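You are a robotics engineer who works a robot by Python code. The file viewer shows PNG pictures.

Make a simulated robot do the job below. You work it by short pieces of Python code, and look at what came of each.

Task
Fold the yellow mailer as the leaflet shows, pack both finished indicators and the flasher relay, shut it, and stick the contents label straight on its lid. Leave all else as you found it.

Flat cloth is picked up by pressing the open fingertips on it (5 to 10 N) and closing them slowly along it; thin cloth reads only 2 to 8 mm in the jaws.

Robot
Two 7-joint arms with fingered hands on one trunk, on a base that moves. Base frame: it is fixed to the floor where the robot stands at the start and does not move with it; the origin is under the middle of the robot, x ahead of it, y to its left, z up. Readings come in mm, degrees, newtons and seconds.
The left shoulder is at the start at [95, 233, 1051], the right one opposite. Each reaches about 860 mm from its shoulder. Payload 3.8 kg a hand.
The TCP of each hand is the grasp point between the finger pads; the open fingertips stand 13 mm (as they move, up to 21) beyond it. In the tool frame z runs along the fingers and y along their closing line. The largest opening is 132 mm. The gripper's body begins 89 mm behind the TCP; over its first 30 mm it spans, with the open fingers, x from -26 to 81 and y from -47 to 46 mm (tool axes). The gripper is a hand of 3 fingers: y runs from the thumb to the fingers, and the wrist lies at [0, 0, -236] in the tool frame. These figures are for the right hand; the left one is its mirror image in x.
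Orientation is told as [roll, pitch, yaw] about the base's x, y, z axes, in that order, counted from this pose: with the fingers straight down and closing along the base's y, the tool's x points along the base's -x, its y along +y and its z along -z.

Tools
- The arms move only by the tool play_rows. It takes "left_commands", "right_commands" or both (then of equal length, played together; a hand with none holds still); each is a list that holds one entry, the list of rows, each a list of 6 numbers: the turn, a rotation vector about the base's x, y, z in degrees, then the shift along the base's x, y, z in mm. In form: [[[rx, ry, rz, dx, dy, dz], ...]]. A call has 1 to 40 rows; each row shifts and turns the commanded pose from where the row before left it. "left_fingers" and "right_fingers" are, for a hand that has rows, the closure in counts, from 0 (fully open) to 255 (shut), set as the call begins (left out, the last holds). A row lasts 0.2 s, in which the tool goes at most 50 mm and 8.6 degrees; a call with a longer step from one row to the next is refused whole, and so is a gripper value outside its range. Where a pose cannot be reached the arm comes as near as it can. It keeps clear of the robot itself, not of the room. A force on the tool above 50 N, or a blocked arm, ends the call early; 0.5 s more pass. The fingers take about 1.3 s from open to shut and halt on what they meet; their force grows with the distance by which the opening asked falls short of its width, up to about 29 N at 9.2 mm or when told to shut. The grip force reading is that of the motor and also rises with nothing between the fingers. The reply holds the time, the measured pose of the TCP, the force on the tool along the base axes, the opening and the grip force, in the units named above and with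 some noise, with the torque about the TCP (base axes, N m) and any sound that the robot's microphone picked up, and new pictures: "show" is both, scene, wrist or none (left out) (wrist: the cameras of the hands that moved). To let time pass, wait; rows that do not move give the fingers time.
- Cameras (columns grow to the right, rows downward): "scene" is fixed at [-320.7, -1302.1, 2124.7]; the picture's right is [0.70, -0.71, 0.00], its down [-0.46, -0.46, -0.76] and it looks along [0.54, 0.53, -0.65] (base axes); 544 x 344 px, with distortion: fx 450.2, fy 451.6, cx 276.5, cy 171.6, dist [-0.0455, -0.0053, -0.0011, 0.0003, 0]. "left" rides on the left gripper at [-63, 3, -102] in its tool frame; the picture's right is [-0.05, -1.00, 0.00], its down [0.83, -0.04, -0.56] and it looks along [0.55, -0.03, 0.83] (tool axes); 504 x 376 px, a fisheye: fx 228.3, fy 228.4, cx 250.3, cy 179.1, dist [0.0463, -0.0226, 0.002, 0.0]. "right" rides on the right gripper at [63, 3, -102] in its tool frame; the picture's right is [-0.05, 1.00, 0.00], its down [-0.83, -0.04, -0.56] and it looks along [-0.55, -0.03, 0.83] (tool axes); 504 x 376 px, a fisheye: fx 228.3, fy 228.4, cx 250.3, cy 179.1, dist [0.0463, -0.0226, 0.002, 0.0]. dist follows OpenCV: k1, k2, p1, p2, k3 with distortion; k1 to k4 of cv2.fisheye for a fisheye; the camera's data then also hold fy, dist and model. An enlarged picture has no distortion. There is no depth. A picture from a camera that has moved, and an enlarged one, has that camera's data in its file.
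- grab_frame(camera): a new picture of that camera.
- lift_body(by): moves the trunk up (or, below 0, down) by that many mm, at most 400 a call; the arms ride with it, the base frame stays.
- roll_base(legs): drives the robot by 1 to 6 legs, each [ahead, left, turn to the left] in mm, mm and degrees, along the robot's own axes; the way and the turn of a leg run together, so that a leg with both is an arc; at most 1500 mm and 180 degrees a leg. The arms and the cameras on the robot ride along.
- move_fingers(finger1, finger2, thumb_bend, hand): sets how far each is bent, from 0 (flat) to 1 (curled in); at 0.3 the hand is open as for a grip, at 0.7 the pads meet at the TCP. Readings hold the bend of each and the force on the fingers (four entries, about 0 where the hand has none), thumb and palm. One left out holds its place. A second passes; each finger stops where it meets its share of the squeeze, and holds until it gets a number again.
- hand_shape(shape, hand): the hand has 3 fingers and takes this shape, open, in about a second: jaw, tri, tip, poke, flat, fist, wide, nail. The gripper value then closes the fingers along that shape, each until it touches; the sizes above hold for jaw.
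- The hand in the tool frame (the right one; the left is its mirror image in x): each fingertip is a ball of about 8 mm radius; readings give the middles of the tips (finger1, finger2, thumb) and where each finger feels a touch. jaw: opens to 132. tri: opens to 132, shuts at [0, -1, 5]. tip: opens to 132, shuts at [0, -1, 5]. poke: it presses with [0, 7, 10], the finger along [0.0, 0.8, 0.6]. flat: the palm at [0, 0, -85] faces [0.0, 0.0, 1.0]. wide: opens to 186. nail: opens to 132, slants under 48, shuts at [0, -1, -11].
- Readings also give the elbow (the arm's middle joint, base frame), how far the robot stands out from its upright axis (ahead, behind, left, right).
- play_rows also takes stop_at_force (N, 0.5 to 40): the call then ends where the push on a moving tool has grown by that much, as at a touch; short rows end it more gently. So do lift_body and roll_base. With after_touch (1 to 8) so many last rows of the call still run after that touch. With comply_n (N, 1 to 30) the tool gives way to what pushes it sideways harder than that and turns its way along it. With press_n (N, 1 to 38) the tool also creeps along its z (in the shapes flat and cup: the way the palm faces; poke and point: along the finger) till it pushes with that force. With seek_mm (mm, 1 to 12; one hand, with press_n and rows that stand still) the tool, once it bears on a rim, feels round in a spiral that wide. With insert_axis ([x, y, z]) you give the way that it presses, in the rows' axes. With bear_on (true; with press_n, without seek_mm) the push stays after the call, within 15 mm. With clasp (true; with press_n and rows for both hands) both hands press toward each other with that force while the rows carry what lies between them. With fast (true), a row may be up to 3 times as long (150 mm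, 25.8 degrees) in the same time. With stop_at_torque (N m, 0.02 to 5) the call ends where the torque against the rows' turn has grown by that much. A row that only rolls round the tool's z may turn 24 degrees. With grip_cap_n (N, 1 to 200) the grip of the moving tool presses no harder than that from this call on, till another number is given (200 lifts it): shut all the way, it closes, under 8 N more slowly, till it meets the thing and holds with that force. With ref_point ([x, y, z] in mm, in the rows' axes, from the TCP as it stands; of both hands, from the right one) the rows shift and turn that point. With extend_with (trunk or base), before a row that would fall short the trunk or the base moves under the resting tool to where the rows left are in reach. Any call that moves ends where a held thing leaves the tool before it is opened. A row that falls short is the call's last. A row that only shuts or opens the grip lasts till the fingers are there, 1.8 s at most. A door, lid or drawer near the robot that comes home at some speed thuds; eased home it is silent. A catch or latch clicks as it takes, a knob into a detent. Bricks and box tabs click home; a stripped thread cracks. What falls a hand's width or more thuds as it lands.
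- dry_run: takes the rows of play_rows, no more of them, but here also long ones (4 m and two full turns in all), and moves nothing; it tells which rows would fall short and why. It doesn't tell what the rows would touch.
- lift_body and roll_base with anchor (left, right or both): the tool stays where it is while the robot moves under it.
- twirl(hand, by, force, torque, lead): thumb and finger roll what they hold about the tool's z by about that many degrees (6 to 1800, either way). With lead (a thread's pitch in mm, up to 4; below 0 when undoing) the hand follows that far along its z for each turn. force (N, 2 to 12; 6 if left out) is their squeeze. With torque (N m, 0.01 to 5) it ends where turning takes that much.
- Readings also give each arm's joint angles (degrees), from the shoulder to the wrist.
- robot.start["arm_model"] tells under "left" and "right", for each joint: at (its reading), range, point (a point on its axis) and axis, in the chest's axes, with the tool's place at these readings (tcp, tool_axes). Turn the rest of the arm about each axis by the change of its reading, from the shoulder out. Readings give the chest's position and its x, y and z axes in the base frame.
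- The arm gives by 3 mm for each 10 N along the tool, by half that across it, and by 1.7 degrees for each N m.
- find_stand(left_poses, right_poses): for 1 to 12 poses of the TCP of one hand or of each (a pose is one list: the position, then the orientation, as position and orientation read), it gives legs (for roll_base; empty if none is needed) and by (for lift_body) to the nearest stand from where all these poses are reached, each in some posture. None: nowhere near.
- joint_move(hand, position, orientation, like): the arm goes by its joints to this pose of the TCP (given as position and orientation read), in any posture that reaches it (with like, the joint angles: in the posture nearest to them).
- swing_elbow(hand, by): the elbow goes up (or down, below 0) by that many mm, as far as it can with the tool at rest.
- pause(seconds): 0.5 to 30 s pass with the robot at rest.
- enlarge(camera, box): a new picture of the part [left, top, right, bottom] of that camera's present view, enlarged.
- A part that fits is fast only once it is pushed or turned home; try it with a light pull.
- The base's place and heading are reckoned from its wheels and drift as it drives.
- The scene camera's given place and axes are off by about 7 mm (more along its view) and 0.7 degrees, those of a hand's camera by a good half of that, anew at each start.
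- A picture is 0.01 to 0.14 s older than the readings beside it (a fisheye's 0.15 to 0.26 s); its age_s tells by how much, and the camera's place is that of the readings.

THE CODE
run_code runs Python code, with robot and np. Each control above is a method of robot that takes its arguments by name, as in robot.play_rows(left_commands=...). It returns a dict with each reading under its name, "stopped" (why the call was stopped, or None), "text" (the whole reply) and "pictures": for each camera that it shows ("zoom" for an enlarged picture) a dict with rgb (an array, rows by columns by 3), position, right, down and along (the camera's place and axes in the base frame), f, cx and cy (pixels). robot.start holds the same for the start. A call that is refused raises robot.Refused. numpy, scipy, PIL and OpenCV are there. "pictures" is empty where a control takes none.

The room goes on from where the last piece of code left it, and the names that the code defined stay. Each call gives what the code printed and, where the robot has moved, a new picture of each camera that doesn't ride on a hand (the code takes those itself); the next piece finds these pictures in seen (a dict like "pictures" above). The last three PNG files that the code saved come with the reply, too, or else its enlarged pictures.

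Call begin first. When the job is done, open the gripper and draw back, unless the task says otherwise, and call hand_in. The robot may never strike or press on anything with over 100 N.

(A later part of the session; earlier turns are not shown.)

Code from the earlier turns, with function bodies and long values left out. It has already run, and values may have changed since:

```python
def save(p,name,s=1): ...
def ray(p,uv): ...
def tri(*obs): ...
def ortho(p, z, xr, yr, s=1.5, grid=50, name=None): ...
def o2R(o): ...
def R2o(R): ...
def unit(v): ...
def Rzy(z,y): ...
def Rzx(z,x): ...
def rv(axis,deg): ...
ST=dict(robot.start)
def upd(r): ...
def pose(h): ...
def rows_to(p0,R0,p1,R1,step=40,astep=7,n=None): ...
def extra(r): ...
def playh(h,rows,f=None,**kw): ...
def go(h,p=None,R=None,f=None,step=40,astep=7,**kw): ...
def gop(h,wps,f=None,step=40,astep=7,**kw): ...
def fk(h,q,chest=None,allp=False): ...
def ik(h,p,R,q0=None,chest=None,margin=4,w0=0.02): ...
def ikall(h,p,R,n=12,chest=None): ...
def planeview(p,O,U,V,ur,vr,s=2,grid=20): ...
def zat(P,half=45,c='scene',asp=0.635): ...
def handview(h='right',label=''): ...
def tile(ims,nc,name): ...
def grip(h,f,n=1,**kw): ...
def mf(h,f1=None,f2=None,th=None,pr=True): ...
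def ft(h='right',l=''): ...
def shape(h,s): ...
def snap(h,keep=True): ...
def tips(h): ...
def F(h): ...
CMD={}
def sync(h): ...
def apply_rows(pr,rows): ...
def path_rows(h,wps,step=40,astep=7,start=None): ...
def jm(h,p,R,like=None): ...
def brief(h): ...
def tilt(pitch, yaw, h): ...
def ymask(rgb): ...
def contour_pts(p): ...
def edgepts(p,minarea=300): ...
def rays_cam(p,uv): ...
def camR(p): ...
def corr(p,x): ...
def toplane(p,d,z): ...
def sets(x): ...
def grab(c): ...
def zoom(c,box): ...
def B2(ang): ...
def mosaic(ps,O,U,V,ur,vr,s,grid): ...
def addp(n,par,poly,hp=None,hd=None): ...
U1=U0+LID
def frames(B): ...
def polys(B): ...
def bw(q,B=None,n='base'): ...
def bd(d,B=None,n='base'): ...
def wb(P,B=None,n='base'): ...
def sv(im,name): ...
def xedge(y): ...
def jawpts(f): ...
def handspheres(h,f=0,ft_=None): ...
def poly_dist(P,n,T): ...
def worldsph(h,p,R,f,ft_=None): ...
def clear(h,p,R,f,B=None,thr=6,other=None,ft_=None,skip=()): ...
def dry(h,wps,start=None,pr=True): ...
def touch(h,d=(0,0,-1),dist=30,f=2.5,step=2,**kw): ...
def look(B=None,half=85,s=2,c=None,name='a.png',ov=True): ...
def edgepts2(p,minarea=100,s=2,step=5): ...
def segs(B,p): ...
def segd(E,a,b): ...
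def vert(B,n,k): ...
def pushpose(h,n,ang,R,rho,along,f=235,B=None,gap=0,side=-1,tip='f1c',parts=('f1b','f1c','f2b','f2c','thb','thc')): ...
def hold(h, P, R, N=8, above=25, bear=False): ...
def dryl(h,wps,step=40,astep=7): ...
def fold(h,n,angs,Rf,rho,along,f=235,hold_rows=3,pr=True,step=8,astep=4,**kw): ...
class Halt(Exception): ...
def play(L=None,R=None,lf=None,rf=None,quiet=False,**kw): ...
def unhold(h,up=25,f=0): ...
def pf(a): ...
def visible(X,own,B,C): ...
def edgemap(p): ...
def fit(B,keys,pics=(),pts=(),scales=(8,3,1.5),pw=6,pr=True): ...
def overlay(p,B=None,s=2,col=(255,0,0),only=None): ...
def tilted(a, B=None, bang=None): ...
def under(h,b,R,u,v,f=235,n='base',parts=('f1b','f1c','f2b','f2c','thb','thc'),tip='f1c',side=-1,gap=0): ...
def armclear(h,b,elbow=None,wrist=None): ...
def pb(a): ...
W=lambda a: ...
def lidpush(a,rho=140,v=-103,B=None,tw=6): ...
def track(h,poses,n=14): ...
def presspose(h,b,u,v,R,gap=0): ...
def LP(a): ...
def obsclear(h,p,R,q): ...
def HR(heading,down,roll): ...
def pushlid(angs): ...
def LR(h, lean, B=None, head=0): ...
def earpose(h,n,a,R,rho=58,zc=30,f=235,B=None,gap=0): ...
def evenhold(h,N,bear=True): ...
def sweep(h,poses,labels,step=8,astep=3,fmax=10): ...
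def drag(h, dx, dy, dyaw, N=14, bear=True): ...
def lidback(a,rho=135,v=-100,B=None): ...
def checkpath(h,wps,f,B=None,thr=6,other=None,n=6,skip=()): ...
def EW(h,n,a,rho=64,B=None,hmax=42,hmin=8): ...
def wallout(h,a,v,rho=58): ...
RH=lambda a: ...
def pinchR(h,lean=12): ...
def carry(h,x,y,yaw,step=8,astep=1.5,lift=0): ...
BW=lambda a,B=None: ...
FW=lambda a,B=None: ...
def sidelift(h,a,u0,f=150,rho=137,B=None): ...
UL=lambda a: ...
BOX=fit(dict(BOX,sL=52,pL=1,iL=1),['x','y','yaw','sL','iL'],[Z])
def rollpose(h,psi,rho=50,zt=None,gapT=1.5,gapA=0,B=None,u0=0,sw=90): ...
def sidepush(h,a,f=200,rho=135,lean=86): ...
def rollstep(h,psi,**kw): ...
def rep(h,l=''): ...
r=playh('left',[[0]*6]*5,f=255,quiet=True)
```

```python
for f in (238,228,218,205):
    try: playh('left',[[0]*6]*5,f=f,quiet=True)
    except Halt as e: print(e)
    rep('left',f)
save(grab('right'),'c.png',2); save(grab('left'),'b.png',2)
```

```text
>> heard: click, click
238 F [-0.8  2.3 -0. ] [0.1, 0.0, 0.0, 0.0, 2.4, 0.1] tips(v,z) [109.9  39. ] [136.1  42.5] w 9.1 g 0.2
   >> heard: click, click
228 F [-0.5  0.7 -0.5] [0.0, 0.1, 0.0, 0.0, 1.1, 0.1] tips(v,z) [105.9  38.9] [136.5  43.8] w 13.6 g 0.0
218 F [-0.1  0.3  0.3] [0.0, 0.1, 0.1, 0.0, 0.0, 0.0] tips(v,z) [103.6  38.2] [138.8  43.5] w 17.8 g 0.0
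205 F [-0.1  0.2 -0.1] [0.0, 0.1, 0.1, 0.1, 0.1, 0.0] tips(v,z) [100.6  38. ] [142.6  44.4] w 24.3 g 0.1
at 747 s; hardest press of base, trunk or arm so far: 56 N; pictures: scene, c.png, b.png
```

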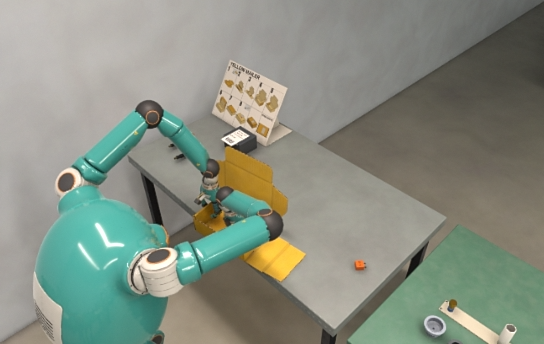

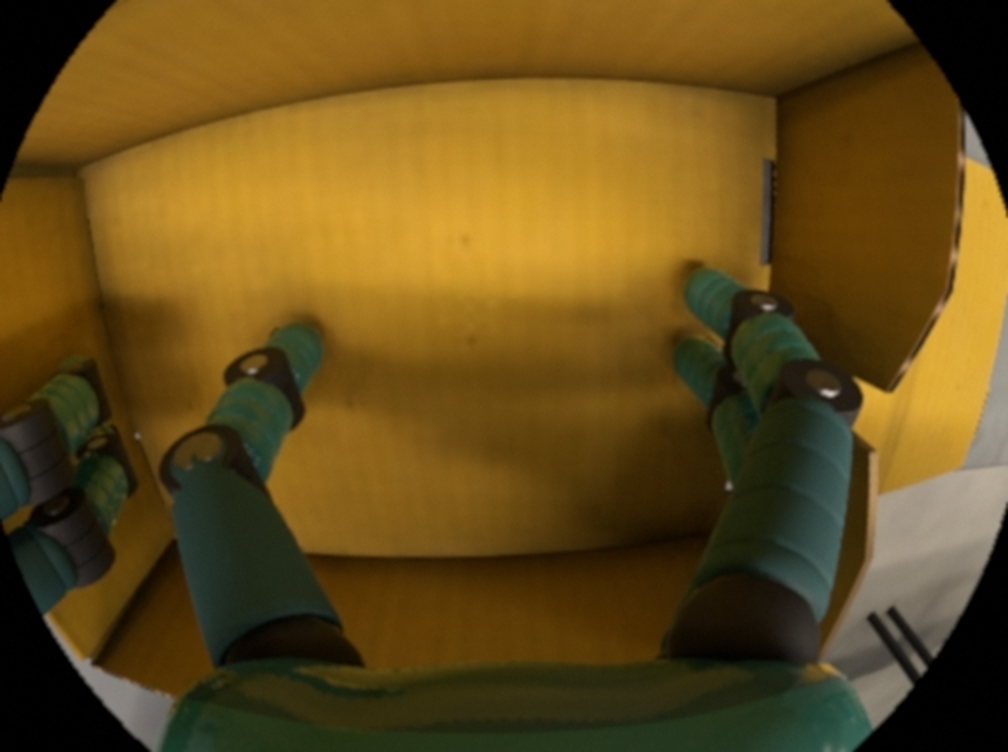

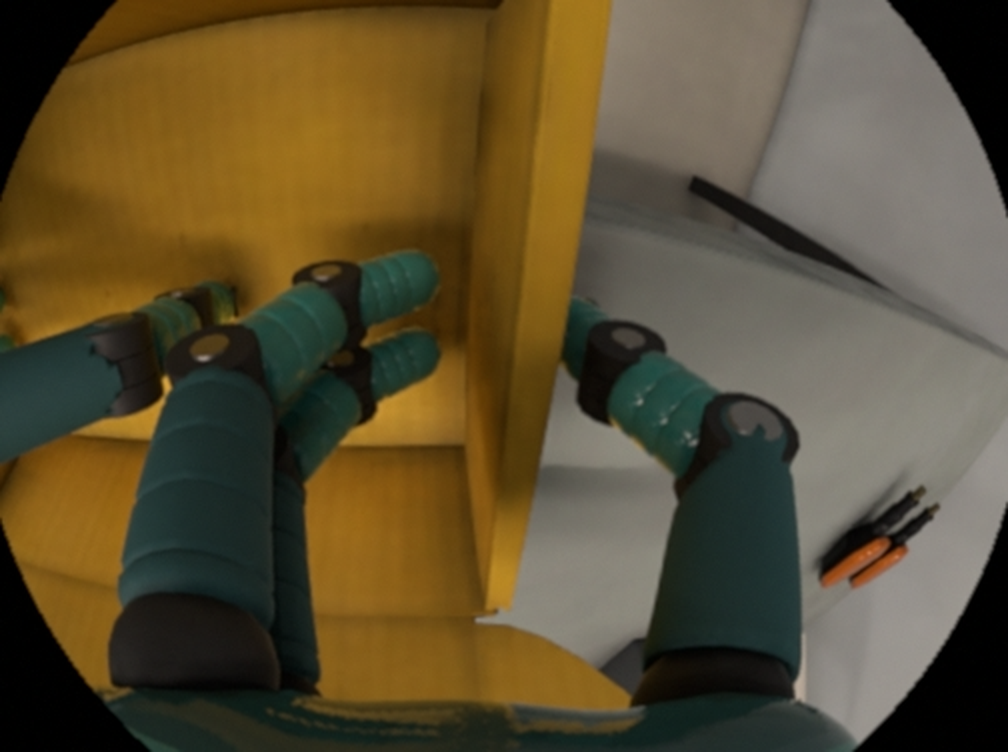

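```python
BOX.update(sL=90,pL=90,iL=90)
unhold('right',15,f=40)
p,R=pose('right')
gop('right',[(p+bd((-25,0,50)),R),(p+bd((-40,0,120)),R),(bw((-90,-330,170)),tilt(20,30,'right'))],step=25,quiet=True)
Z=look(c=bw((0,60,50)),half=65); BOX=fit(BOX,['x','y','yaw','f','b','sL'],[Z]); sv(overlay(Z),'a.png')
save(zat(bw((20,118,10)),24),'b.png',2)
```

```text
{'x': 433.4, 'y': -352.4, 'yaw': 6.6, 'f': 87.3, 'b': 86.8, 'sL': 88.8} median res 0.52, inliers 0.93
at 754 s; hardest press of base, trunk or arm so far: 56 N; pictures: scene, a.png, b.png
```

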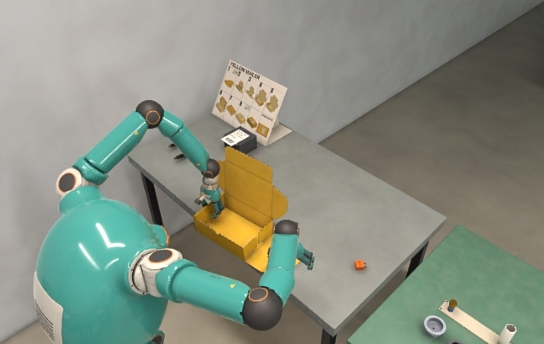

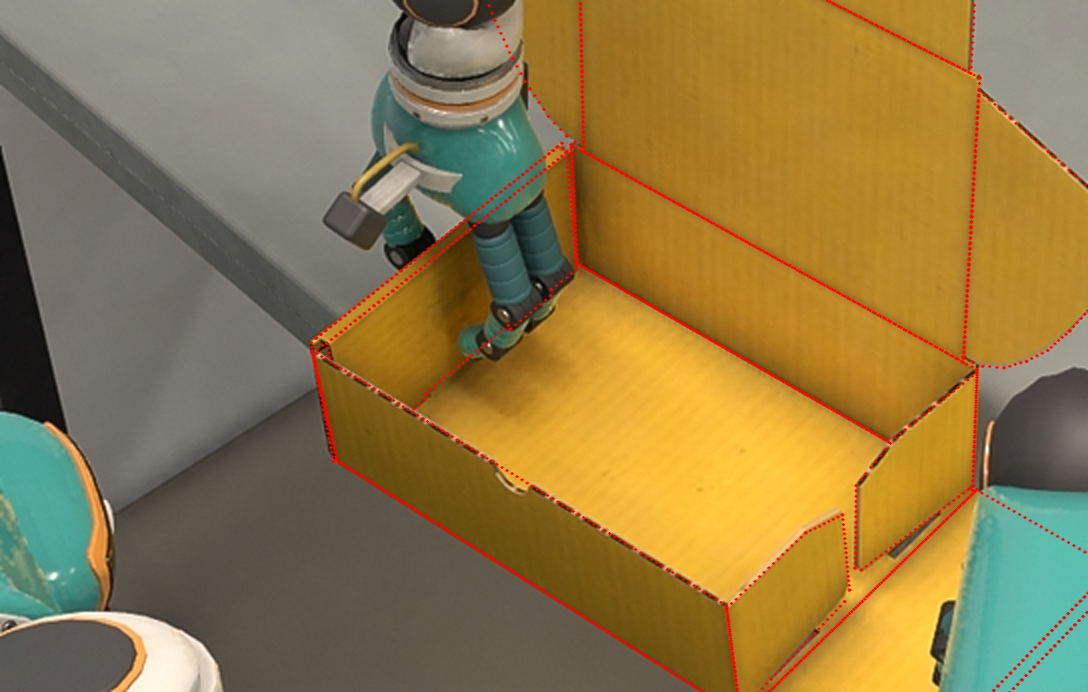

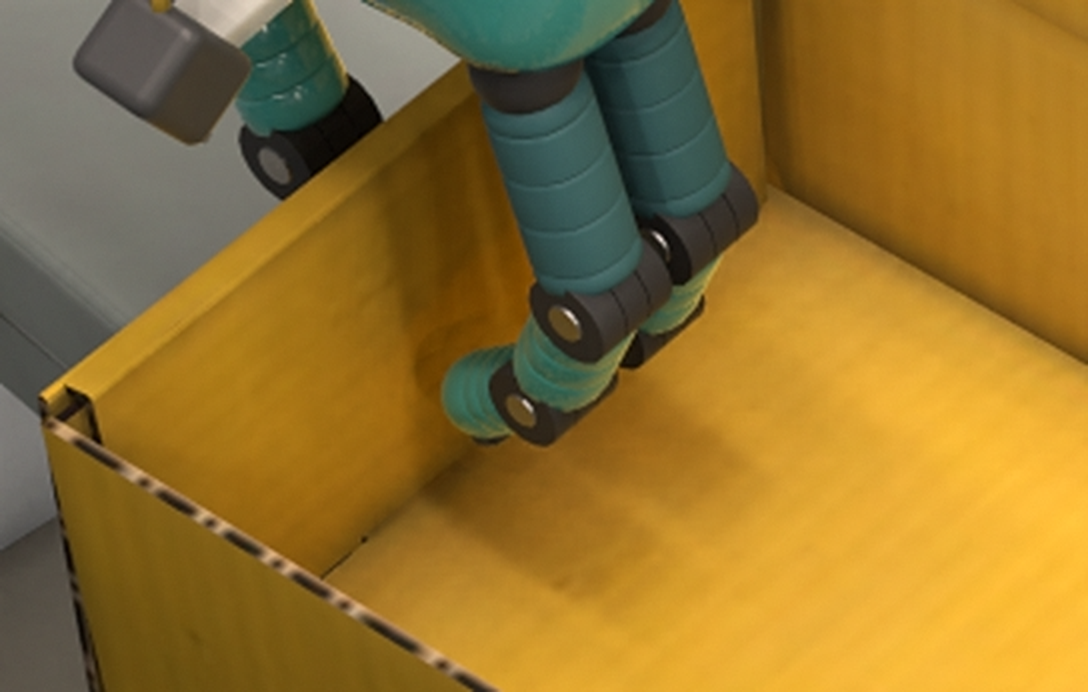

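```python
Rq=LR('left',0); go('left',bw((0,124,52)),Rq,step=8,quiet=True)
grip('left',255,grip_cap_n=10)
go('right',(330,-760,980),quiet=True)
carry('left',430,-345,-11)
grip('left',190,quiet=True,grip_cap_n=200); go('left',pose('left')[0]+bd((-15,0,95)),step=20,quiet=True)
Z=look(c=bw((0,0,80)),half=95); BOX=fit(BOX,['x','y','yaw','f','b'],[Z]); sv(overlay(Z),'a.png')
Rl=tilt(14,BOX['yaw'],'left'); Ph=bw((4,34,1))
wps=[(bw((-50,100,160)),o2R([0,0,BOX['yaw']+110])),(bw((-45,60,150)),o2R([0,-7,BOX['yaw']+50])),(Ph+bd((-25,0,125)),Rl),(Ph+(0,0,45),Rl)]
checkpath('left',wps,50,thr=8)
dry('left',wps)
```

```text
L p [ 419.1 -227.8  854.7] err [-0.1  1.4  0.7] o [  -0.1    0.3 -173.6] F [ 0.1 -0.2  0.1] w 5.1 ff [4.2, 5.4, 0.0, 0.0, 9.4, 0.0] q [140, 34, -146, 102, -41, 32, 144]
every row is in reach
L p [ 454.3 -221.7  856.1] err [0.6 1.6 2.1] o [  0.1   0.1 168.8] F [-0.7  0.5 -0.2] w 5.3 ff [4.9, 4.8, 0.0, 0.0, 9.9, 0.0] q [127, 44, -128, 94, -61, 48, 134]
{'x': 440.8, 'y': -345.1, 'yaw': -5.4, 'f': 87.0, 'b': 87.2} median res 0.60, inliers 0.96
every row is in reach
at 763 s; hardest press of base, trunk or arm so far: 56 N; pictures: scene, a.png
```

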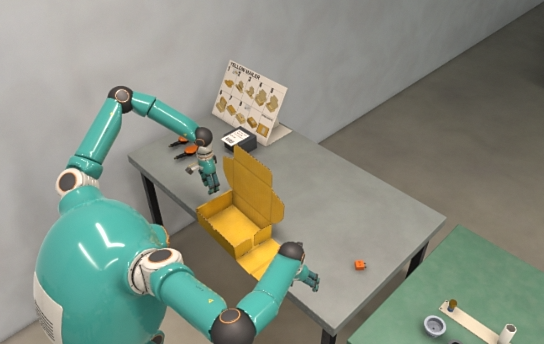

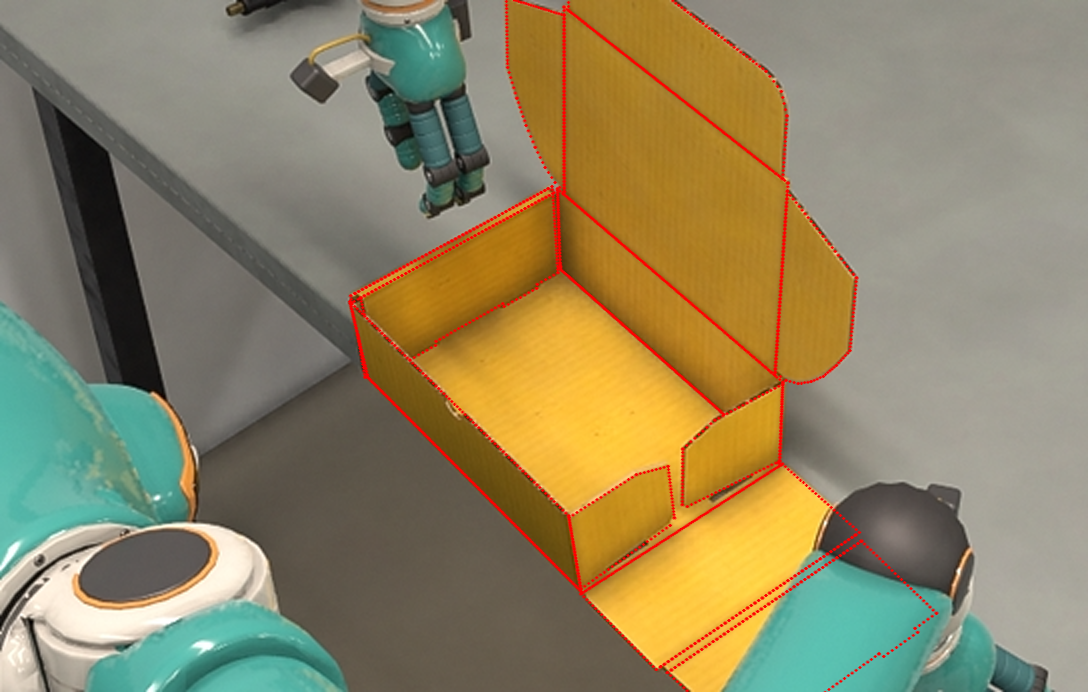

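```python
gop('left',wps,f=50,step=25,quiet=True)
hold('left',Ph,Rl,N=20,bear=True); evenhold('left',20)
print(np.array([wb(t) for t in tips('left')]),clear('left',*pose('left'),50,thr=15,skip=('base',)))
Z=look(c=bw((0,0,80)),half=95); BOX=fit(BOX,['x','y','yaw','f','b','ebR','efR'],[Z]); sv(overlay(Z),'a.png')
UL=lambda a: np.interp(a,[15,70],[-56,-5])
for a in (-6,0,15,30,50,70,90):
    p,R,b=sidelift('right',a,UL(a)); print(a,wb(p),clear('right',p,R,150,b,other=('left',*pose('left'),50),thr=8))
p0,R0,_=sidelift('right',-6,-56)
wps=[((340,-740,980),o2R([0,0,150])),((350,-730,970),o2R([0,0,80])),(bw((-60,-340,110)),LR('right',45)),(p0-R0[:,2]*70+(0,0,25),R0),(p0-R0[:,2]*50+(0,0,-10),R0),(p0,R0)]
print(pose('right')[0],R2o(pose('right')[1]),ST['right_joint angles'])
checkpath('right',wps,150,thr=4)
dry('right',wps+[sidelift('right',a,UL(a))[:2] for a in (15,30,60,90)])
```

```text
L p [ 449.8 -311.8  818.3] err [0. 0. 0.] o [  1.2 -13.7  -5.4] F [-4.5 -1.4 16.2] w 106.6 ff [0.0, 15.9, 0.0, 0.0, 4.4, 0.1] q [116, 36, -112, 98, -97, 53, -5]
hold [0.0, 11.5, 0.1, 0.1, 6.6, 0.1]
[[ 17.1  94.8  15.7]
 [ -6.2  96.5  11. ]
 [  5.4 -28.2  11.8]] table/f1c:9.4 table/f2c:3.6 table/thc:4.8
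{'x': 440.8, 'y': -345.5, 'yaw': -5.4, 'f': 86.8, 'b': 87.2, 'ebR': 95.9, 'efR': 91.7} median res 0.69, inliers 0.93
-6 [ -55.5 -260.    13.4] iR/thb:2 iR/thc:-0
0 [ -55.5 -261.7   27.6] iR/thb:4.1 iR/thc:0
15 [ -54.8 -253.5   62.6] iR/thb:6 iR/thc:0
30 [ -40.9 -236.4   94.7] iR/thb:7.9 iR/thc:-0
50 [ -23.5 -201.3  129.5] iR/thc:-0
70 [  -5.  -155.7  150.9] iR/thc:-0
90 [  -5.  -104.6  156.1] iR/thc:0
[ 328.4 -762.3  968.3] [  -0.1   20.1 -149.9] [98.8, 121.2, -90.2, 125.3, -74.5, 56.2, -98.2]
every row is in reach
at 776 s; hardest press of base, trunk or arm so far: 56 N; pictures: scene, a.png
```

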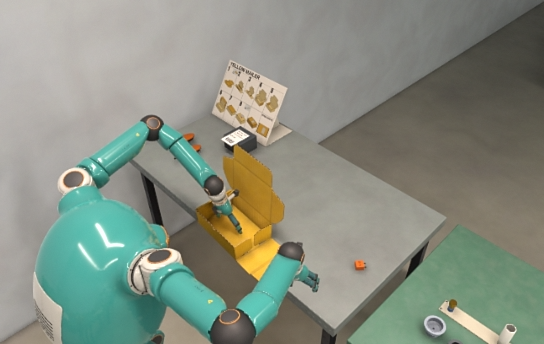

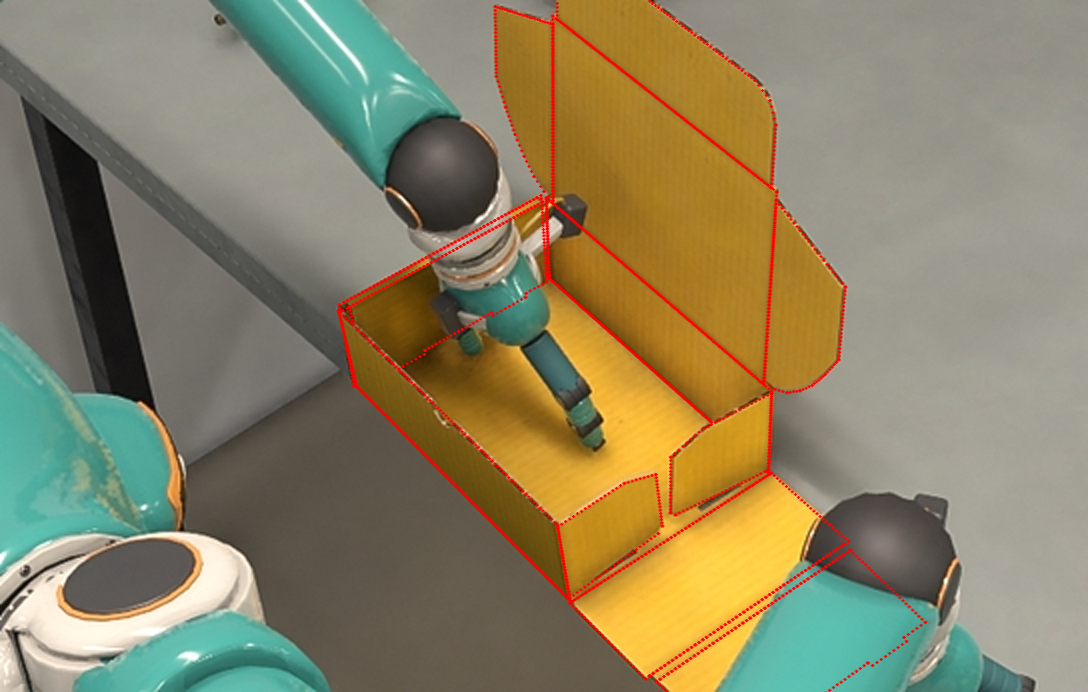

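```python
gop('right',wps[:3],f=150,step=30,quiet=True); grip('right',150,quiet=True)
gop('right',wps[3:],step=15); print(ST['right_elbow'])
A=(3,12,25,42,55,68,80,90)
assert sweep('right',[sidelift('right',a,UL(a))[:2] for a in A],A,fmax=7)
gop('right',[sidelift('right',a,UL(a))[:2] for a in (80,68,55,45)],step=10,astep=3,quiet=True)
p,R=pose('right'); go('right',p+bd((0,-45,25)),quiet=True)
Z=look(c=bw((0,-110,70)),half=75); BOX=fit(dict(BOX,sR=50,pR=1,iR=1),['x','y','yaw','sR','iR'],[Z]); sv(overlay(Z),'a.png')
```

```text
R p [ 360.5 -601.4  804.9] err [ -0.7  -2.2 -10.5] o [ 79.7   0.  -17.2] F [ 0.6 -0.1  0.5] w 54.5 ff [0.0, 0.0, 0.0, 0.0, 0.0, 0.0] q [57, 80, -94, 90, 26, 57, 29]
[133.2, -878.0, 1092.0]
3 F [ 0.1 -0.1 -0.2] [0.0, 0.1, 0.1, 0.0, 0.0, 0.0] other [ 450.5 -311.8  817.7] [-3.5  0.5 18.5]
12 F [ 0.1 -0.3 -0.5] [0.0, 0.0, 0.0, 0.1, 0.6, 0.0] other [ 450.4 -311.9  818. ] [-3.   0.  19.5]
25 F [-0.7 -0.2 -0.7] [0.0, 0.1, 0.0, 0.0, 1.1, 0.0] other [ 450.5 -312.   817.9] [-1.9  0.1 20.4]
42 F [-0.7 -0.7 -0.8] [0.1, 0.0, 0.0, 0.0, 1.2, 0.0] other [ 450.6 -311.9  817.8] [-1.8  0.1 19. ]
55 F [-0.8 -1.1 -0.4] [0.0, 0.0, 0.1, 0.0, 1.0, 0.1] other [ 450.6 -312.   818. ] [-2.1 -0.  19.7]
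68 F [-1.  -1.1  0.2] [0.0, 0.0, 0.0, 0.1, 1.0, 0.0] other [ 450.7 -311.6  817.7] [-2.5  0.2 19.2]
80 F [-0.8 -0.5  0.3] [0.0, 0.1, 0.0, 0.0, 1.0, 0.0] other [ 450.7 -311.9  817.8] [-2.   0.5 20.1]
90 F [-0.4 -0.9 -0.1] [0.0, 0.0, 0.0, 0.0, 0.8, 0.0] other [ 450.7 -311.8  817.9] [-2.4  0.6 20.2]
{'x': 441.2, 'y': -345.4, 'yaw': -5.3, 'sR': 51.3, 'iR': 1.1} median res 0.59, inliers 0.91
at 804 s; hardest press of base, trunk or arm so far: 56 N; pictures: scene, a.png
```

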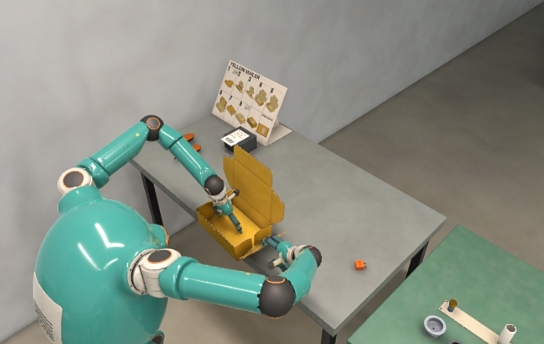

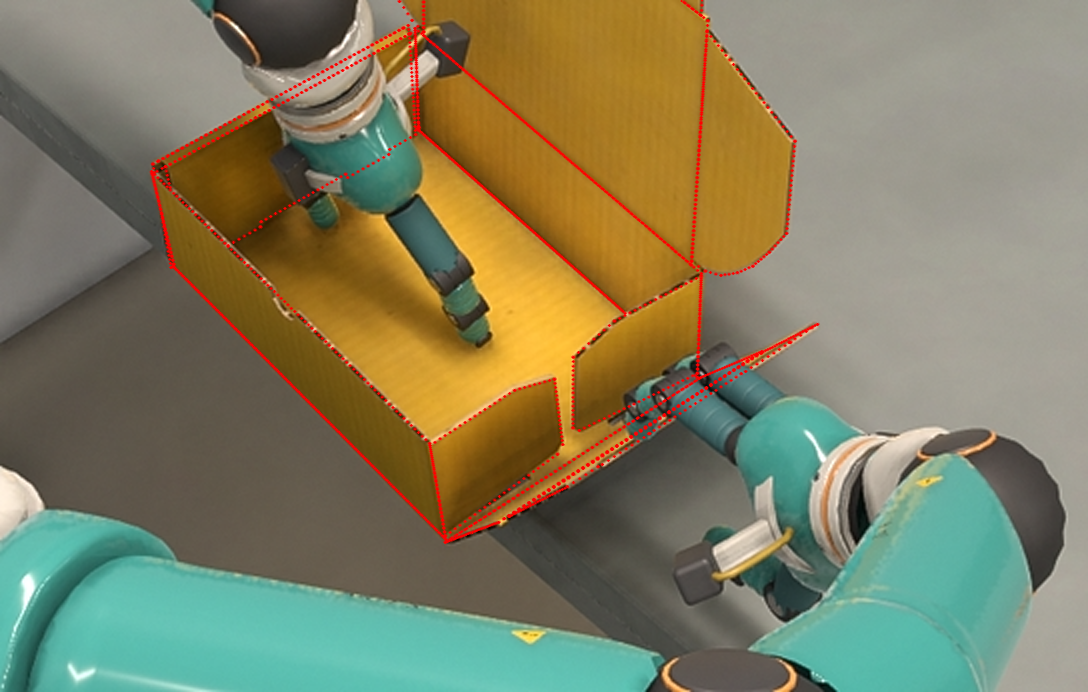

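```python
def resync(h):
    upd(robot.pause(seconds=0.5)); e=pose(h)[0]-CMD[h][0]; sync(h); return e
_unhold=unhold
def unhold(h,up=25,f=0):
    _unhold(h,up,f); resync(h)
print(resync('right'))
p0,R0,_=sidepush('right',45)
wps=[(bw((-10,-300,150)),LR('right',65)),(p0+bd((0,-50,5)),R0),(p0,R0)]
checkpath('right',wps,200,thr=4)
assert dry('right',wps+[sidepush('right',a)[:2] for a in (70,90)]+[rollpose('right',a)[:2] for a in (0,30,60,90,130,150,180)])
for psi in (0,90,130,180):
    p,R,f,b=rollpose('right',psi); print(psi,wb(p),R2o(R),clear('right',p,R,f,b,other=('left',*pose('left'),50),thr=3),'|',clear('left',*pose('left'),50,b,thr=15,skip=('base',)).split('table')[0])
gop('right',wps,f=200,step=20); print(ST['right_elbow'])
A=(55,68,80,88)
assert sweep('right',[sidepush('right',a)[:2] for a in A],A,fmax=6)
for psi in (5,18,30,45,60): b=rollstep('right',psi)
Z=look(c=bw((0,-110,70)),half=60); b=fit(b,['x','y','yaw','sR','iR'],[Z]); sv(overlay(Z,b),'a.png'); save(snap('right',False),'b.png',2)
```

```text
[ -1.9  -0.9 -11.2]
every row is in reach
0 [   0.  -141.2   96.1] [88.9  0.  -5.3] sR/thc:2 iR/f1c:-0.5 iR/f2c:-0.5 | 
90 [   0.  -106.6   78.1] [30.1  0.  -5.3] sR/thc:2.3 iR/f1c:-0.8 iR/f2c:-0.8 hand/f1c-tha:37.2 | 
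130 [  -0.  -107.1   57.9] [ 6.3  0.  -5.3] sR/thc:1.8 iR/f1c:-0.9 iR/f2c:-0.9 hand/f1b-tha:24 | 
180 [   0.  -123.4   35. ] [-6.2 -0.  -5.3] ebR/f2c:-1.7 sR/thc:0.5 iR/f1c:1 iR/f2c:1 hand/f1a-tha:30.5 | 
R p [ 423.3 -581.2  868.4] err [ 4.  -1.2 -0.8] o [86.2  0.  -5.1] F [-0.8  0.5  0. ] w 28.2 ff [0.0, 0.0, 0.0, 0.1, 0.0, 0.1] q [71, 72, -97, 74, 21, 73, 43]
[193.2, -843.5, 1095.2]
55 F [-0.  -0.4  0.1] [0.0, 0.1, 0.0, 0.0, 0.1, 0.0] other [ 450.5 -312.5  817.5] [-1.6  0.3 19.3]
68 F [-0.  -0.2 -0.3] [0.1, 0.4, 0.2, 0.0, 0.0, 0.0] other [ 450.5 -312.1  817.5] [-1.5  0.5 20. ]
80 F [-0.1 -0.6 -0.1] [0.0, 0.7, 0.1, 0.0, 0.1, 0.0] other [ 450.4 -312.4  817.9] [-1.5  0.6 20.2]
88 F [-0.2 -0.8  0.1] [0.0, 0.4, 0.1, 0.0, 0.0, 0.1] other [ 450.6 -312.1  817.4] [-1.5  0.7 19.8]
5 f 127 F [-0.1 -0.3  0.7] [0.0, 0.5, 0.0, 0.1, 0.1, 0.1] tips(v,z) [-133.5  137.5] [-139.9   54.4] w 66.7 o [-1.6  0.4 20.2]
18 f 124 F [-0.1 -1.4 -0.2] [0.1, 1.5, 0.0, 0.1, 0.0, 0.0] tips(v,z) [-122.1  135.2] [-141.1   51.9] w 67.9 o [-2.2  0.5 20. ]
30 f 122 F [-0.2 -2.2  1. ] [0.6, 1.6, 0.0, 0.0, 0.0, 0.1] tips(v,z) [-108.9  134.3] [-140.4   54.5] w 68.7 o [-1.7  0.2 20. ]
45 f 123 F [ 0.5 -2.   1.5] [0.1, 2.0, 0.0, 0.0, 0.0, 0.0] tips(v,z) [-97.6 128.4] [-140.8   54.1] w 67.8 o [-1.5  1.1 20.5]
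60 f 126 F [-0.1 -1.4  1.8] [0.1, 2.3, 0.0, 0.1, 0.0, 0.0] tips(v,z) [-85.5 118.7] [-140.7   54.1] w 66.8 o [-1.6  0.4 19.9]
{'x': 441.2, 'y': -345.1, 'yaw': -5.3, 'sR': 89.7, 'iR': 27.1} median res 0.43, inliers 0.83
at 822 s; hardest press of base, trunk or arm so far: 56 N; pictures: scene, a.png, b.png
```

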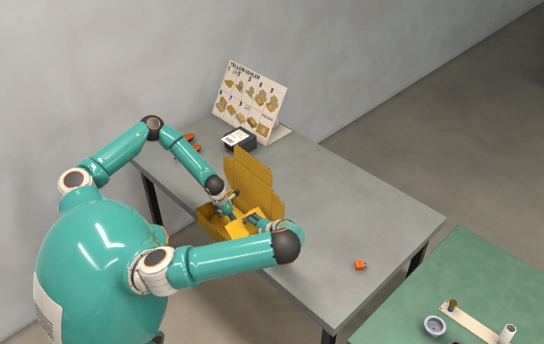

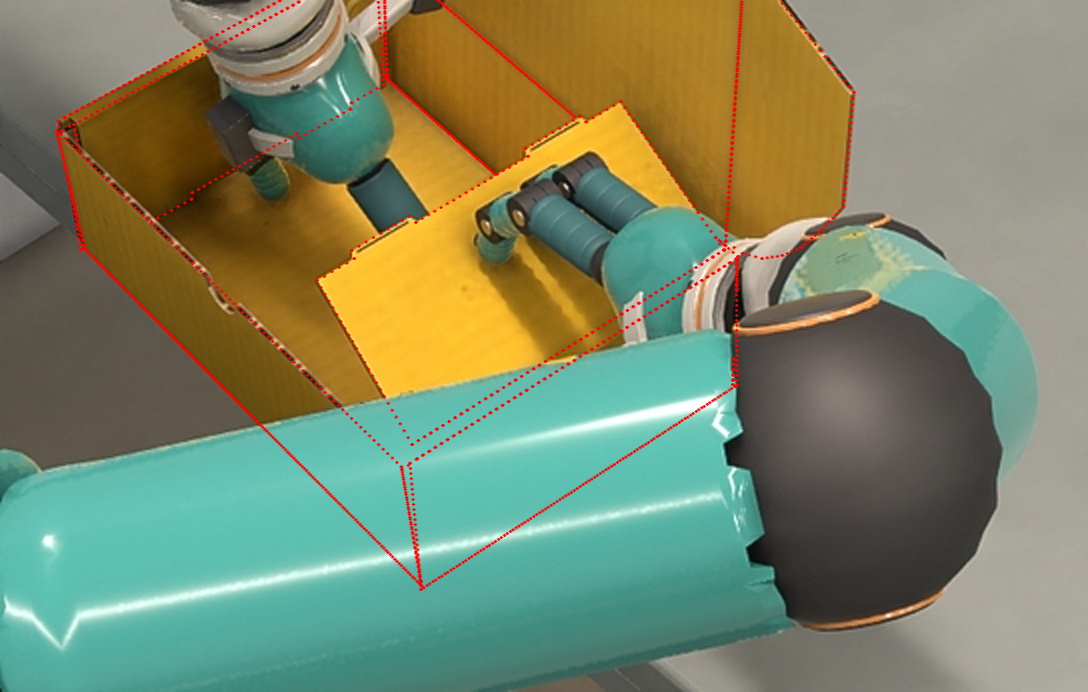

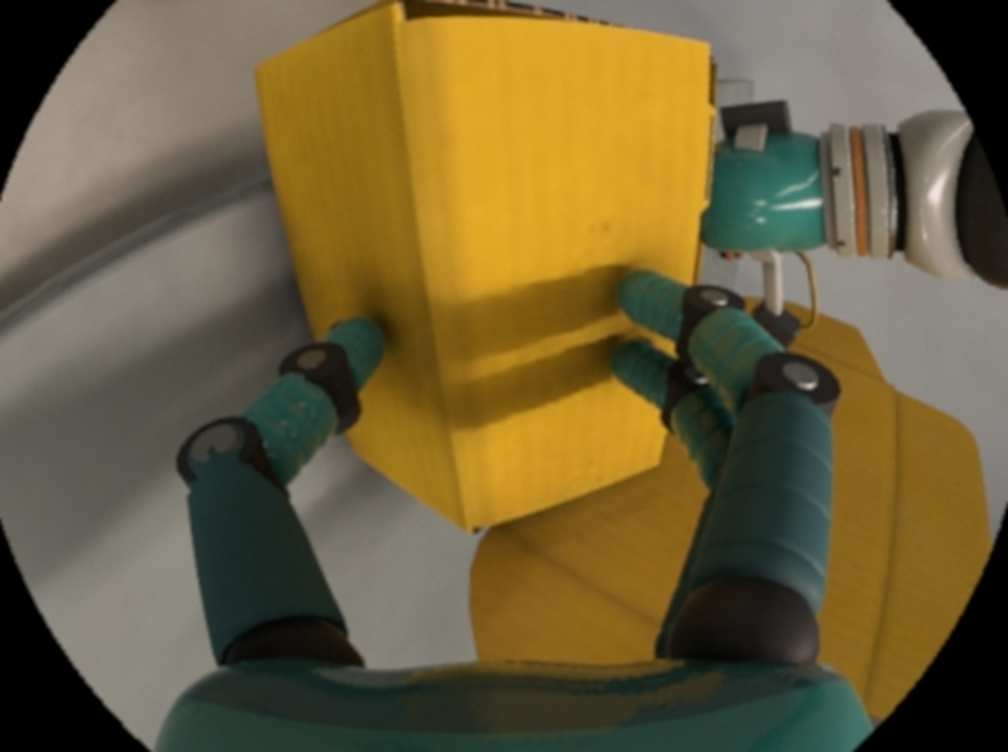

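```python
BOX.update({k:b[k] for k in('x','y','yaw')})
for psi in (75,90,102,114,125,135,144,152,160):
    b=rollstep('right',psi,gapT=0,zt=np.interp(psi,[110,150],[55,48]))
    if max(ST['right_finger forces'])>10: break
save(grab('left'),'c.png',2); save(snap('right',False),'b.png',2)
```

```text
75 f 134 F [ 0.  -1.4  1.6] [1.6, 0.5, 0.0, 0.0, 0.2, 0.1] tips(v,z) [-76.2 108.2] [-138.   55.] w 63.9 o [-1.9  0.2 20.6]
90 f 143 F [-0.3 -3.4  2.8] [1.2, 0.9, 0.0, 0.0, 2.0, 0.0] tips(v,z) [-77.3  91.8] [-137.1   57.6] w 53.9 o [-1.9  0.8 21.1]
102 f 151 F [-0.2 -0.3  2. ] [1.4, 0.6, 0.1, 0.0, 0.3, 0.1] tips(v,z) [-72.8  82.2] [-138.3   56.8] w 54.1 o [-1.4  0.9 18.7]
114 f 160 F [-0.7 -2.7  2.2] [1.4, 0.1, 0.1, 0.0, 2.4, 0.1] tips(v,z) [-77.7  70.8] [-137.1   57.7] w 44.3 o [-2.3  0.8 20.5]
125 f 169 F [-0.3  0.1  1.9] [1.1, 0.8, 0.0, 0.0, 0.2, 0.1] tips(v,z) [-78.   62.2] [-138.5   55.4] w 44.4 o [-1.9  0.  20.7]
135 f 179 F [-0.6 -0.6  2.3] [1.3, 1.0, 0.1, 0.0, 2.1, 0.0] tips(v,z) [-85.2  54.2] [-139.3   53.1] w 37.8 o [-1.4  1.  20.2]
144 f 189 F [-0.4 -1.4  3.6] [1.1, 1.1, 0.0, 0.0, 2.0, 0.0] tips(v,z) [-89.6  49.6] [-138.4   52.9] w 33.5 o [-2.   0.4 20.4]
152 f 199 F [ 0.8 -1.8  2.6] [0.8, 0.8, 0.0, 0.0, 1.0, 0.0] tips(v,z) [-93.4  42.2] [-138.1   51.3] w 29.6 o [ 0.7  0.4 21.7]
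160 f 205 F [ 0.5 -0.8  2.6] [0.8, 0.9, 0.0, 0.1, 1.4, 0.0] tips(v,z) [-96.1  37.2] [-138.2   50.3] w 26.1 o [ 0.7 -0.3 21.2]
at 838 s; hardest press of base, trunk or arm so far: 56 N; pictures: scene, c.png, b.png
```

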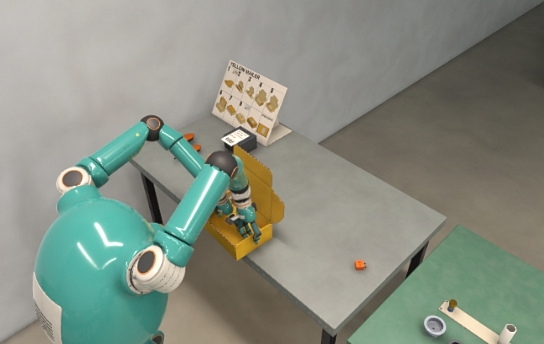

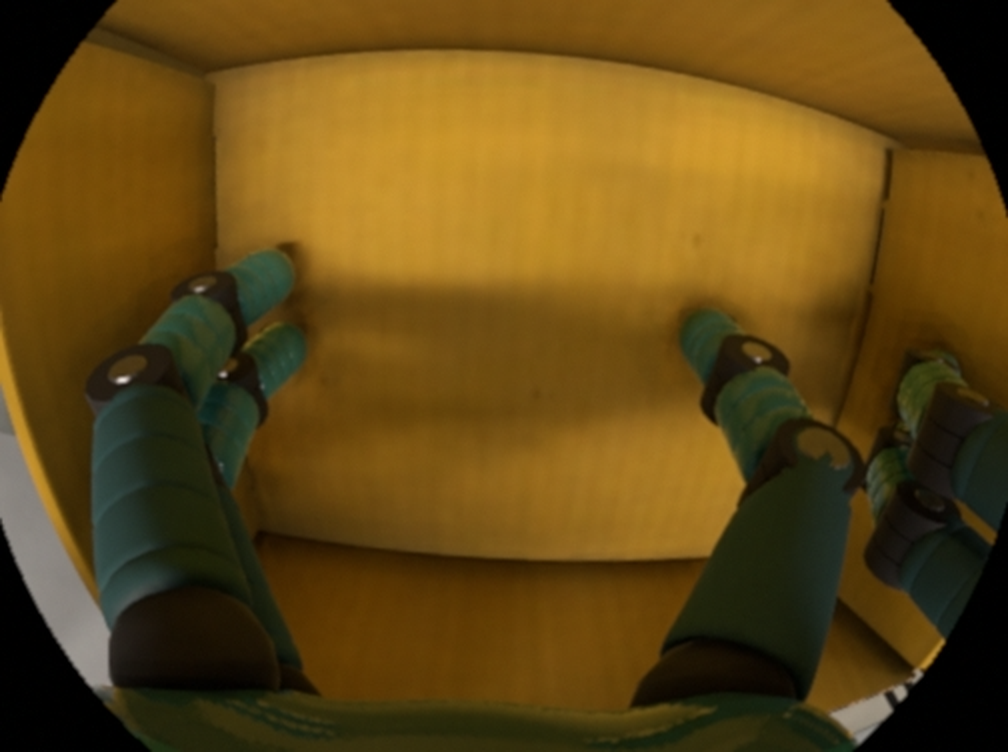

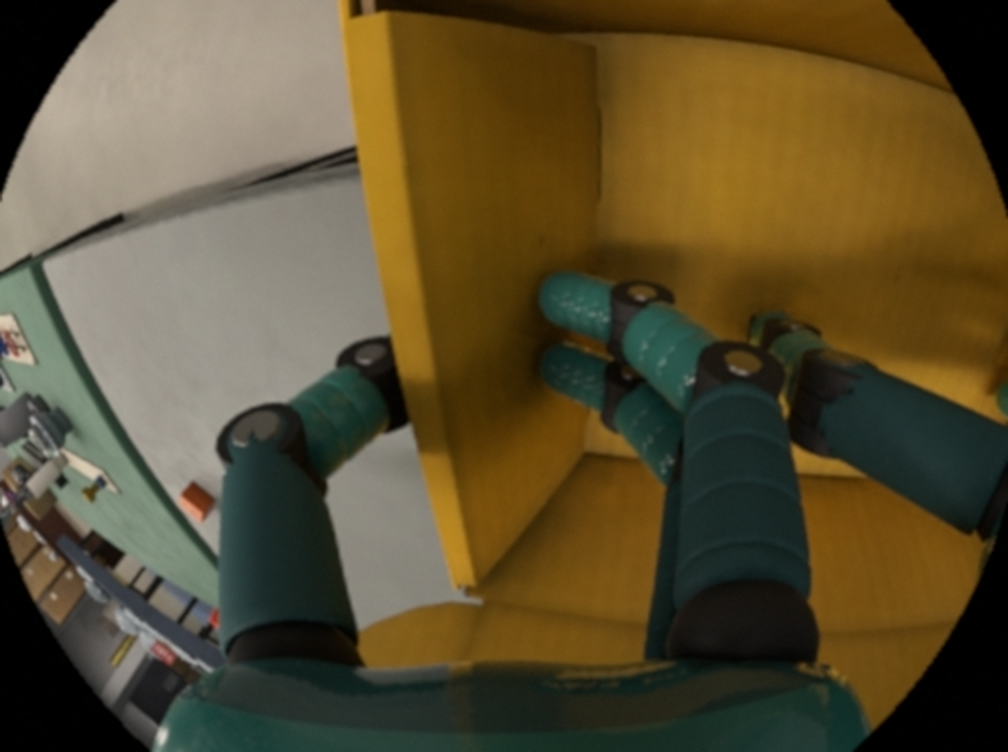

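```python
def nullF(h,gain=0.35,n=3,tol=1.5):
    for i in range(n):
        Fv=F(h)
        if np.linalg.norm(Fv)<tol: break
        playh(h,[list(np.r_[0,0,0,np.clip(Fv*gain,-2.5,2.5)])]+[[0]*6]*3,quiet=True)
for f in (213,221,229,237,245,255):
    w=bd((1,0,0))*(1.5 if f<240 else 0); d=bd((0,-1.8 if f<250 else 0,0))
    playh('right',[list(np.r_[w,d]/2)]*2+[[0]*6]*4,f=f,quiet=True); nullF('right'); rep('right',f)
save(grab('left'),'c.png',2)
for f in (238,228,218,205):
    try: playh('right',[[0]*6]*5,f=f,quiet=True)
    except Halt as e: print(e)
    rep('right',f)
save(grab('left'),'b.png',2)
```

```text
213 F [-0.4  0.6  0.8] [2.0, 1.4, 0.0, 0.1, 3.3, 0.0] tips(v,z) [-99.9  39.7] [-136.3   50.2] w 23.5 g 4.6
221 F [0.2 0.5 0.1] [4.2, 3.9, 0.0, 0.0, 9.0, 0.1] tips(v,z) [-103.4   40.2] [-137.    49.5] w 20.9 g 11.0
229 F [0.1 0.5 0. ] [7.1, 7.1, 0.1, 0.1, 14.8, 0.0] tips(v,z) [-106.8   39.9] [-137.7   47.3] w 19.0 g 16.7
   >> heard: click, click, click, click
237 F [-0.6 -0.6  0.5] [0.8, 0.6, 0.0, 0.1, 1.8, 0.0] tips(v,z) [-113.2   43.6] [-137.5   48.4] w 8.3 g 0.8
245 F [ 0.7  0.8 -0.2] [4.4, 4.3, 0.0, 0.1, 8.2, 0.1] tips(v,z) [-114.7   42.7] [-135.5   47.7] w 7.8 g 9.3
255 F [ 0.6 -0.1 -0.2] [12.8, 12.7, 0.1, 0.0, 25.4, 0.0] tips(v,z) [-115.1   44.1] [-135.4   48.6] w 7.6 g 29.4
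238 F [ 0.6  0.3 -0.6] [1.6, 1.6, 0.1, 0.0, 2.5, 0.1] tips(v,z) [-114.2   43. ] [-137.5   47.7] w 8.2 g 0.0
228 F [ 0.1  0.1 -0.3] [0.8, 0.6, 0.0, 0.0, 1.4, 0.1] tips(v,z) [-113.6   42.6] [-138.6   48.7] w 12.6 g 2.4
218 F [-0. -0.  0.] [0.1, 0.0, 0.0, 0.0, 0.0, 0.0] tips(v,z) [-108.7   42.1] [-143.3   48.9] w 17.8 g 0.1
205 F [-0.1 -0.1  0.1] [0.0, 0.1, 0.0, 0.0, 0.1, 0.1] tips(v,z) [-104.5   41.4] [-147.9   48.3] w 24.8 g 0.1
at 864 s; hardest press of base, trunk or arm so far: 56 N; pictures: scene, c.png, b.png
```

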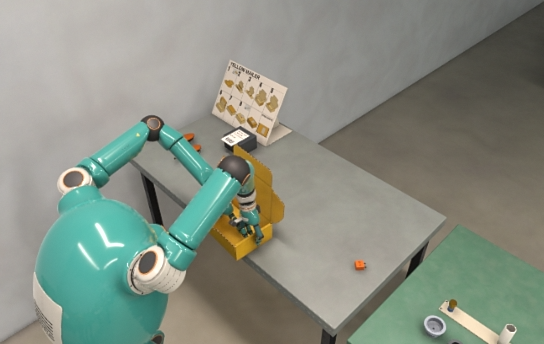

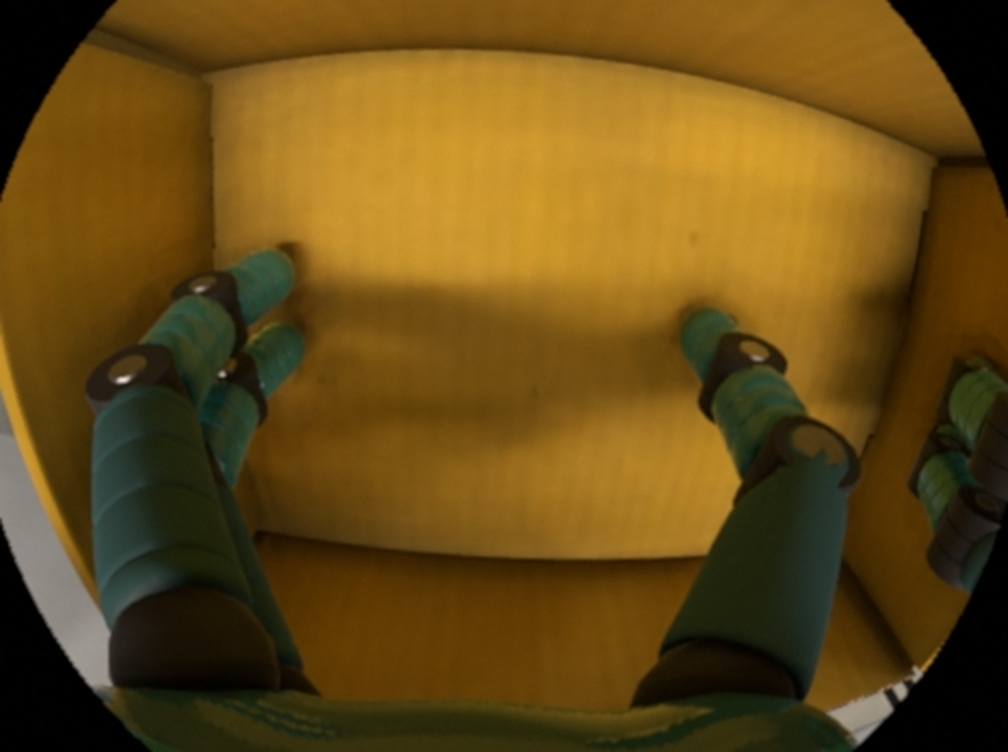

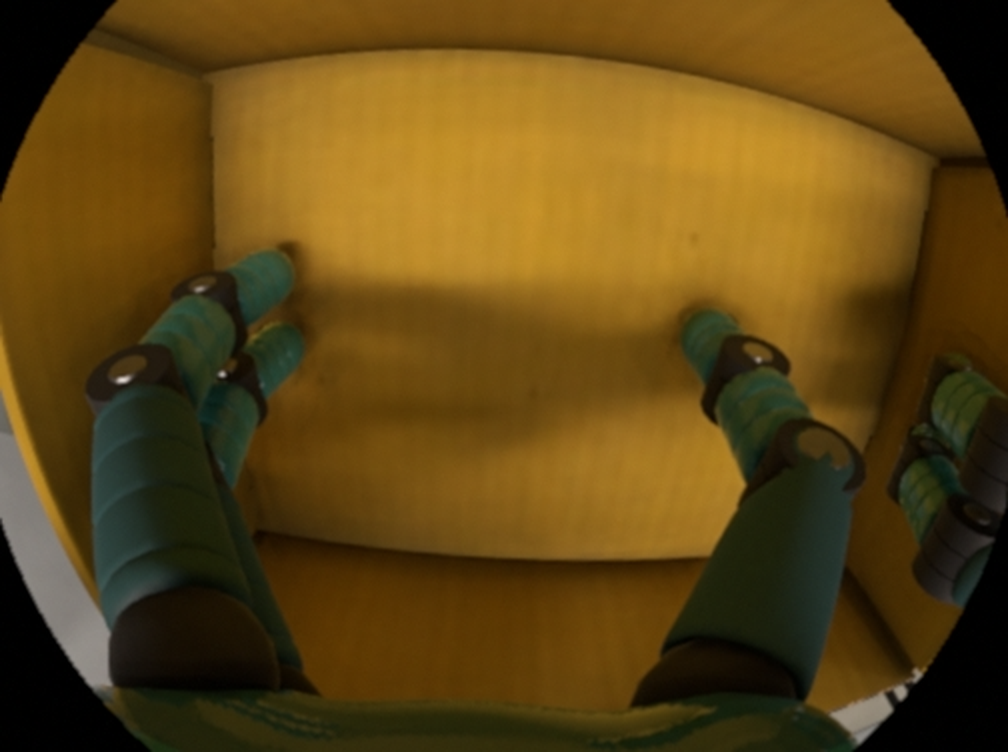

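```python
BOX.update(sR=90,pR=90,iR=90,ebR=90,efR=90,ebL=90,efL=90)
p,R=pose('right')
gop('right',[(p+(0,0,70),R),(bw((-20,-260,160)),LR('right',40)),(bw((0,-330,230)),LR('right',70))],step=25,quiet=True); resync('right')
Z=look(c=bw((30,0,140)),half=95); BOX=fit(BOX,['x','y','yaw','f','b','l','sR','t','wR','wL'],[Z]); sv(overlay(Z),'a.png')
def tuckpose(a,rho=42,v=-97,lag=0,B=None):
    b=dict(B or BOX); b['t']=a
    c=bw((U1+rho,v,0),b,'t'); b2=dict(b,t=a+lag); e=bd((1,0,0),b2,'t')
    R=Rzx(bd((0,1,0)),e); return c-R@np.array([0,-1.5,4.5]),R,b
BOX.update(t=0,wR=0,wL=0)
PS=[]
for a in (0,30,60,90,110,125):
    p,R,b=tuckpose(a); PS.append((p,R)); print(a,wb(p),clear('right',p,R,245,b,other=('left',*pose('left'),50),skip=('t',)),'|',clear('left',*pose('left'),50,b,thr=20,skip=('base',)).split('table')[0])
res=track('right',PS); brief('right'); print(ST['chest position'],ST['trunk travel left (down, up)'])
```

```text
{'x': 442.0, 'y': -345.4, 'yaw': -4.9, 'f': 86.8, 'b': 85.9, 'l': 0.7, 'sR': 88.7, 't': -0.7, 'wR': 2.2, 'wL': -0.0} median res 0.58, inliers 0.93
0 [ 103.4 -101.5  284. ]  | iL/f1b:17.6 iL/f1c:18.1 iL/f2b:17.2 iL/f2c:17.7 
30 [  81.9 -101.5  280.4]  | iL/f1b:17.6 iL/f1c:18.1 iL/f2b:17.2 iL/f2c:17.7 
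60 [  65.1 -101.5  266.6]  | iL/f1b:17.6 iL/f1c:18.1 iL/f2b:17.2 iL/f2c:17.7 
90 [  57.5 -101.5  246.2]  | iL/f1b:17.6 iL/f1c:18.1 iL/f2b:17.2 iL/f2c:17.7 
110 [  58.7 -101.5  231.7]  | iL/f1b:17.6 iL/f1c:18.1 iL/f2b:17.2 iL/f2c:17.7 
125 [  62.8 -101.5  221.5] wR/tha:0.1 wR/thb:1.1 | iL/f1b:17.6 iL/f1c:18.1 iL/f2b:17.2 iL/f2c:17.7 
0.0 31 [ 61.  44. -17.  73. 133. -69.  23.] [ 48.  31.   1.  82. 114. -77. -97.] [ 234.3 -755.3 1008.9]
0.0 26 [ 59.  29.   6.  73. 109. -83.  32.] [ 50.  20.  14.  82. 101. -89. -94.] [ 241.5 -692.7  967.1]
0.0 14 [  64.   13.   29.   73.   87. -100.   35.] [  53.    9.   28.   82.   88. -101.  -93.] [ 255.9 -616.1  958.7]
0.0 6 [  69.    7.   42.   74.   76. -109.   33.] [  56.    5.   35.   82.   82. -107.  -93.] [ 264.9 -578.2  968.9]
0.0 5 [ 88.  65. -80.  74.  13.  59. 167.] [ 62.  61. -48.  82. -13.  54.  53.] [ 245.3 -797.5 1155. ]
0.0 4 [ 87.  65. -79.  74.  12.  59. 168.] [ 61.  60. -47.  82. -15.  55.  54.] [ 244.7 -798.1 1151.6]
R p [ 411.3 -675.9 1034. ] err [0. 0. 0.] o [70.2  0.4 -5.3] F [0.2 0.2 0.3] w 24.7 ff [0.0, 0.0, 0.1, 0.1, 0.1, 0.1] q [100, 95, -109, 83, 4, 76, 68]
[-41.2, -347.2, 1151.3] [-447.0, 35.0]
at 868 s; hardest press of base, trunk or arm so far: 56 N; pictures: scene, a.png
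```

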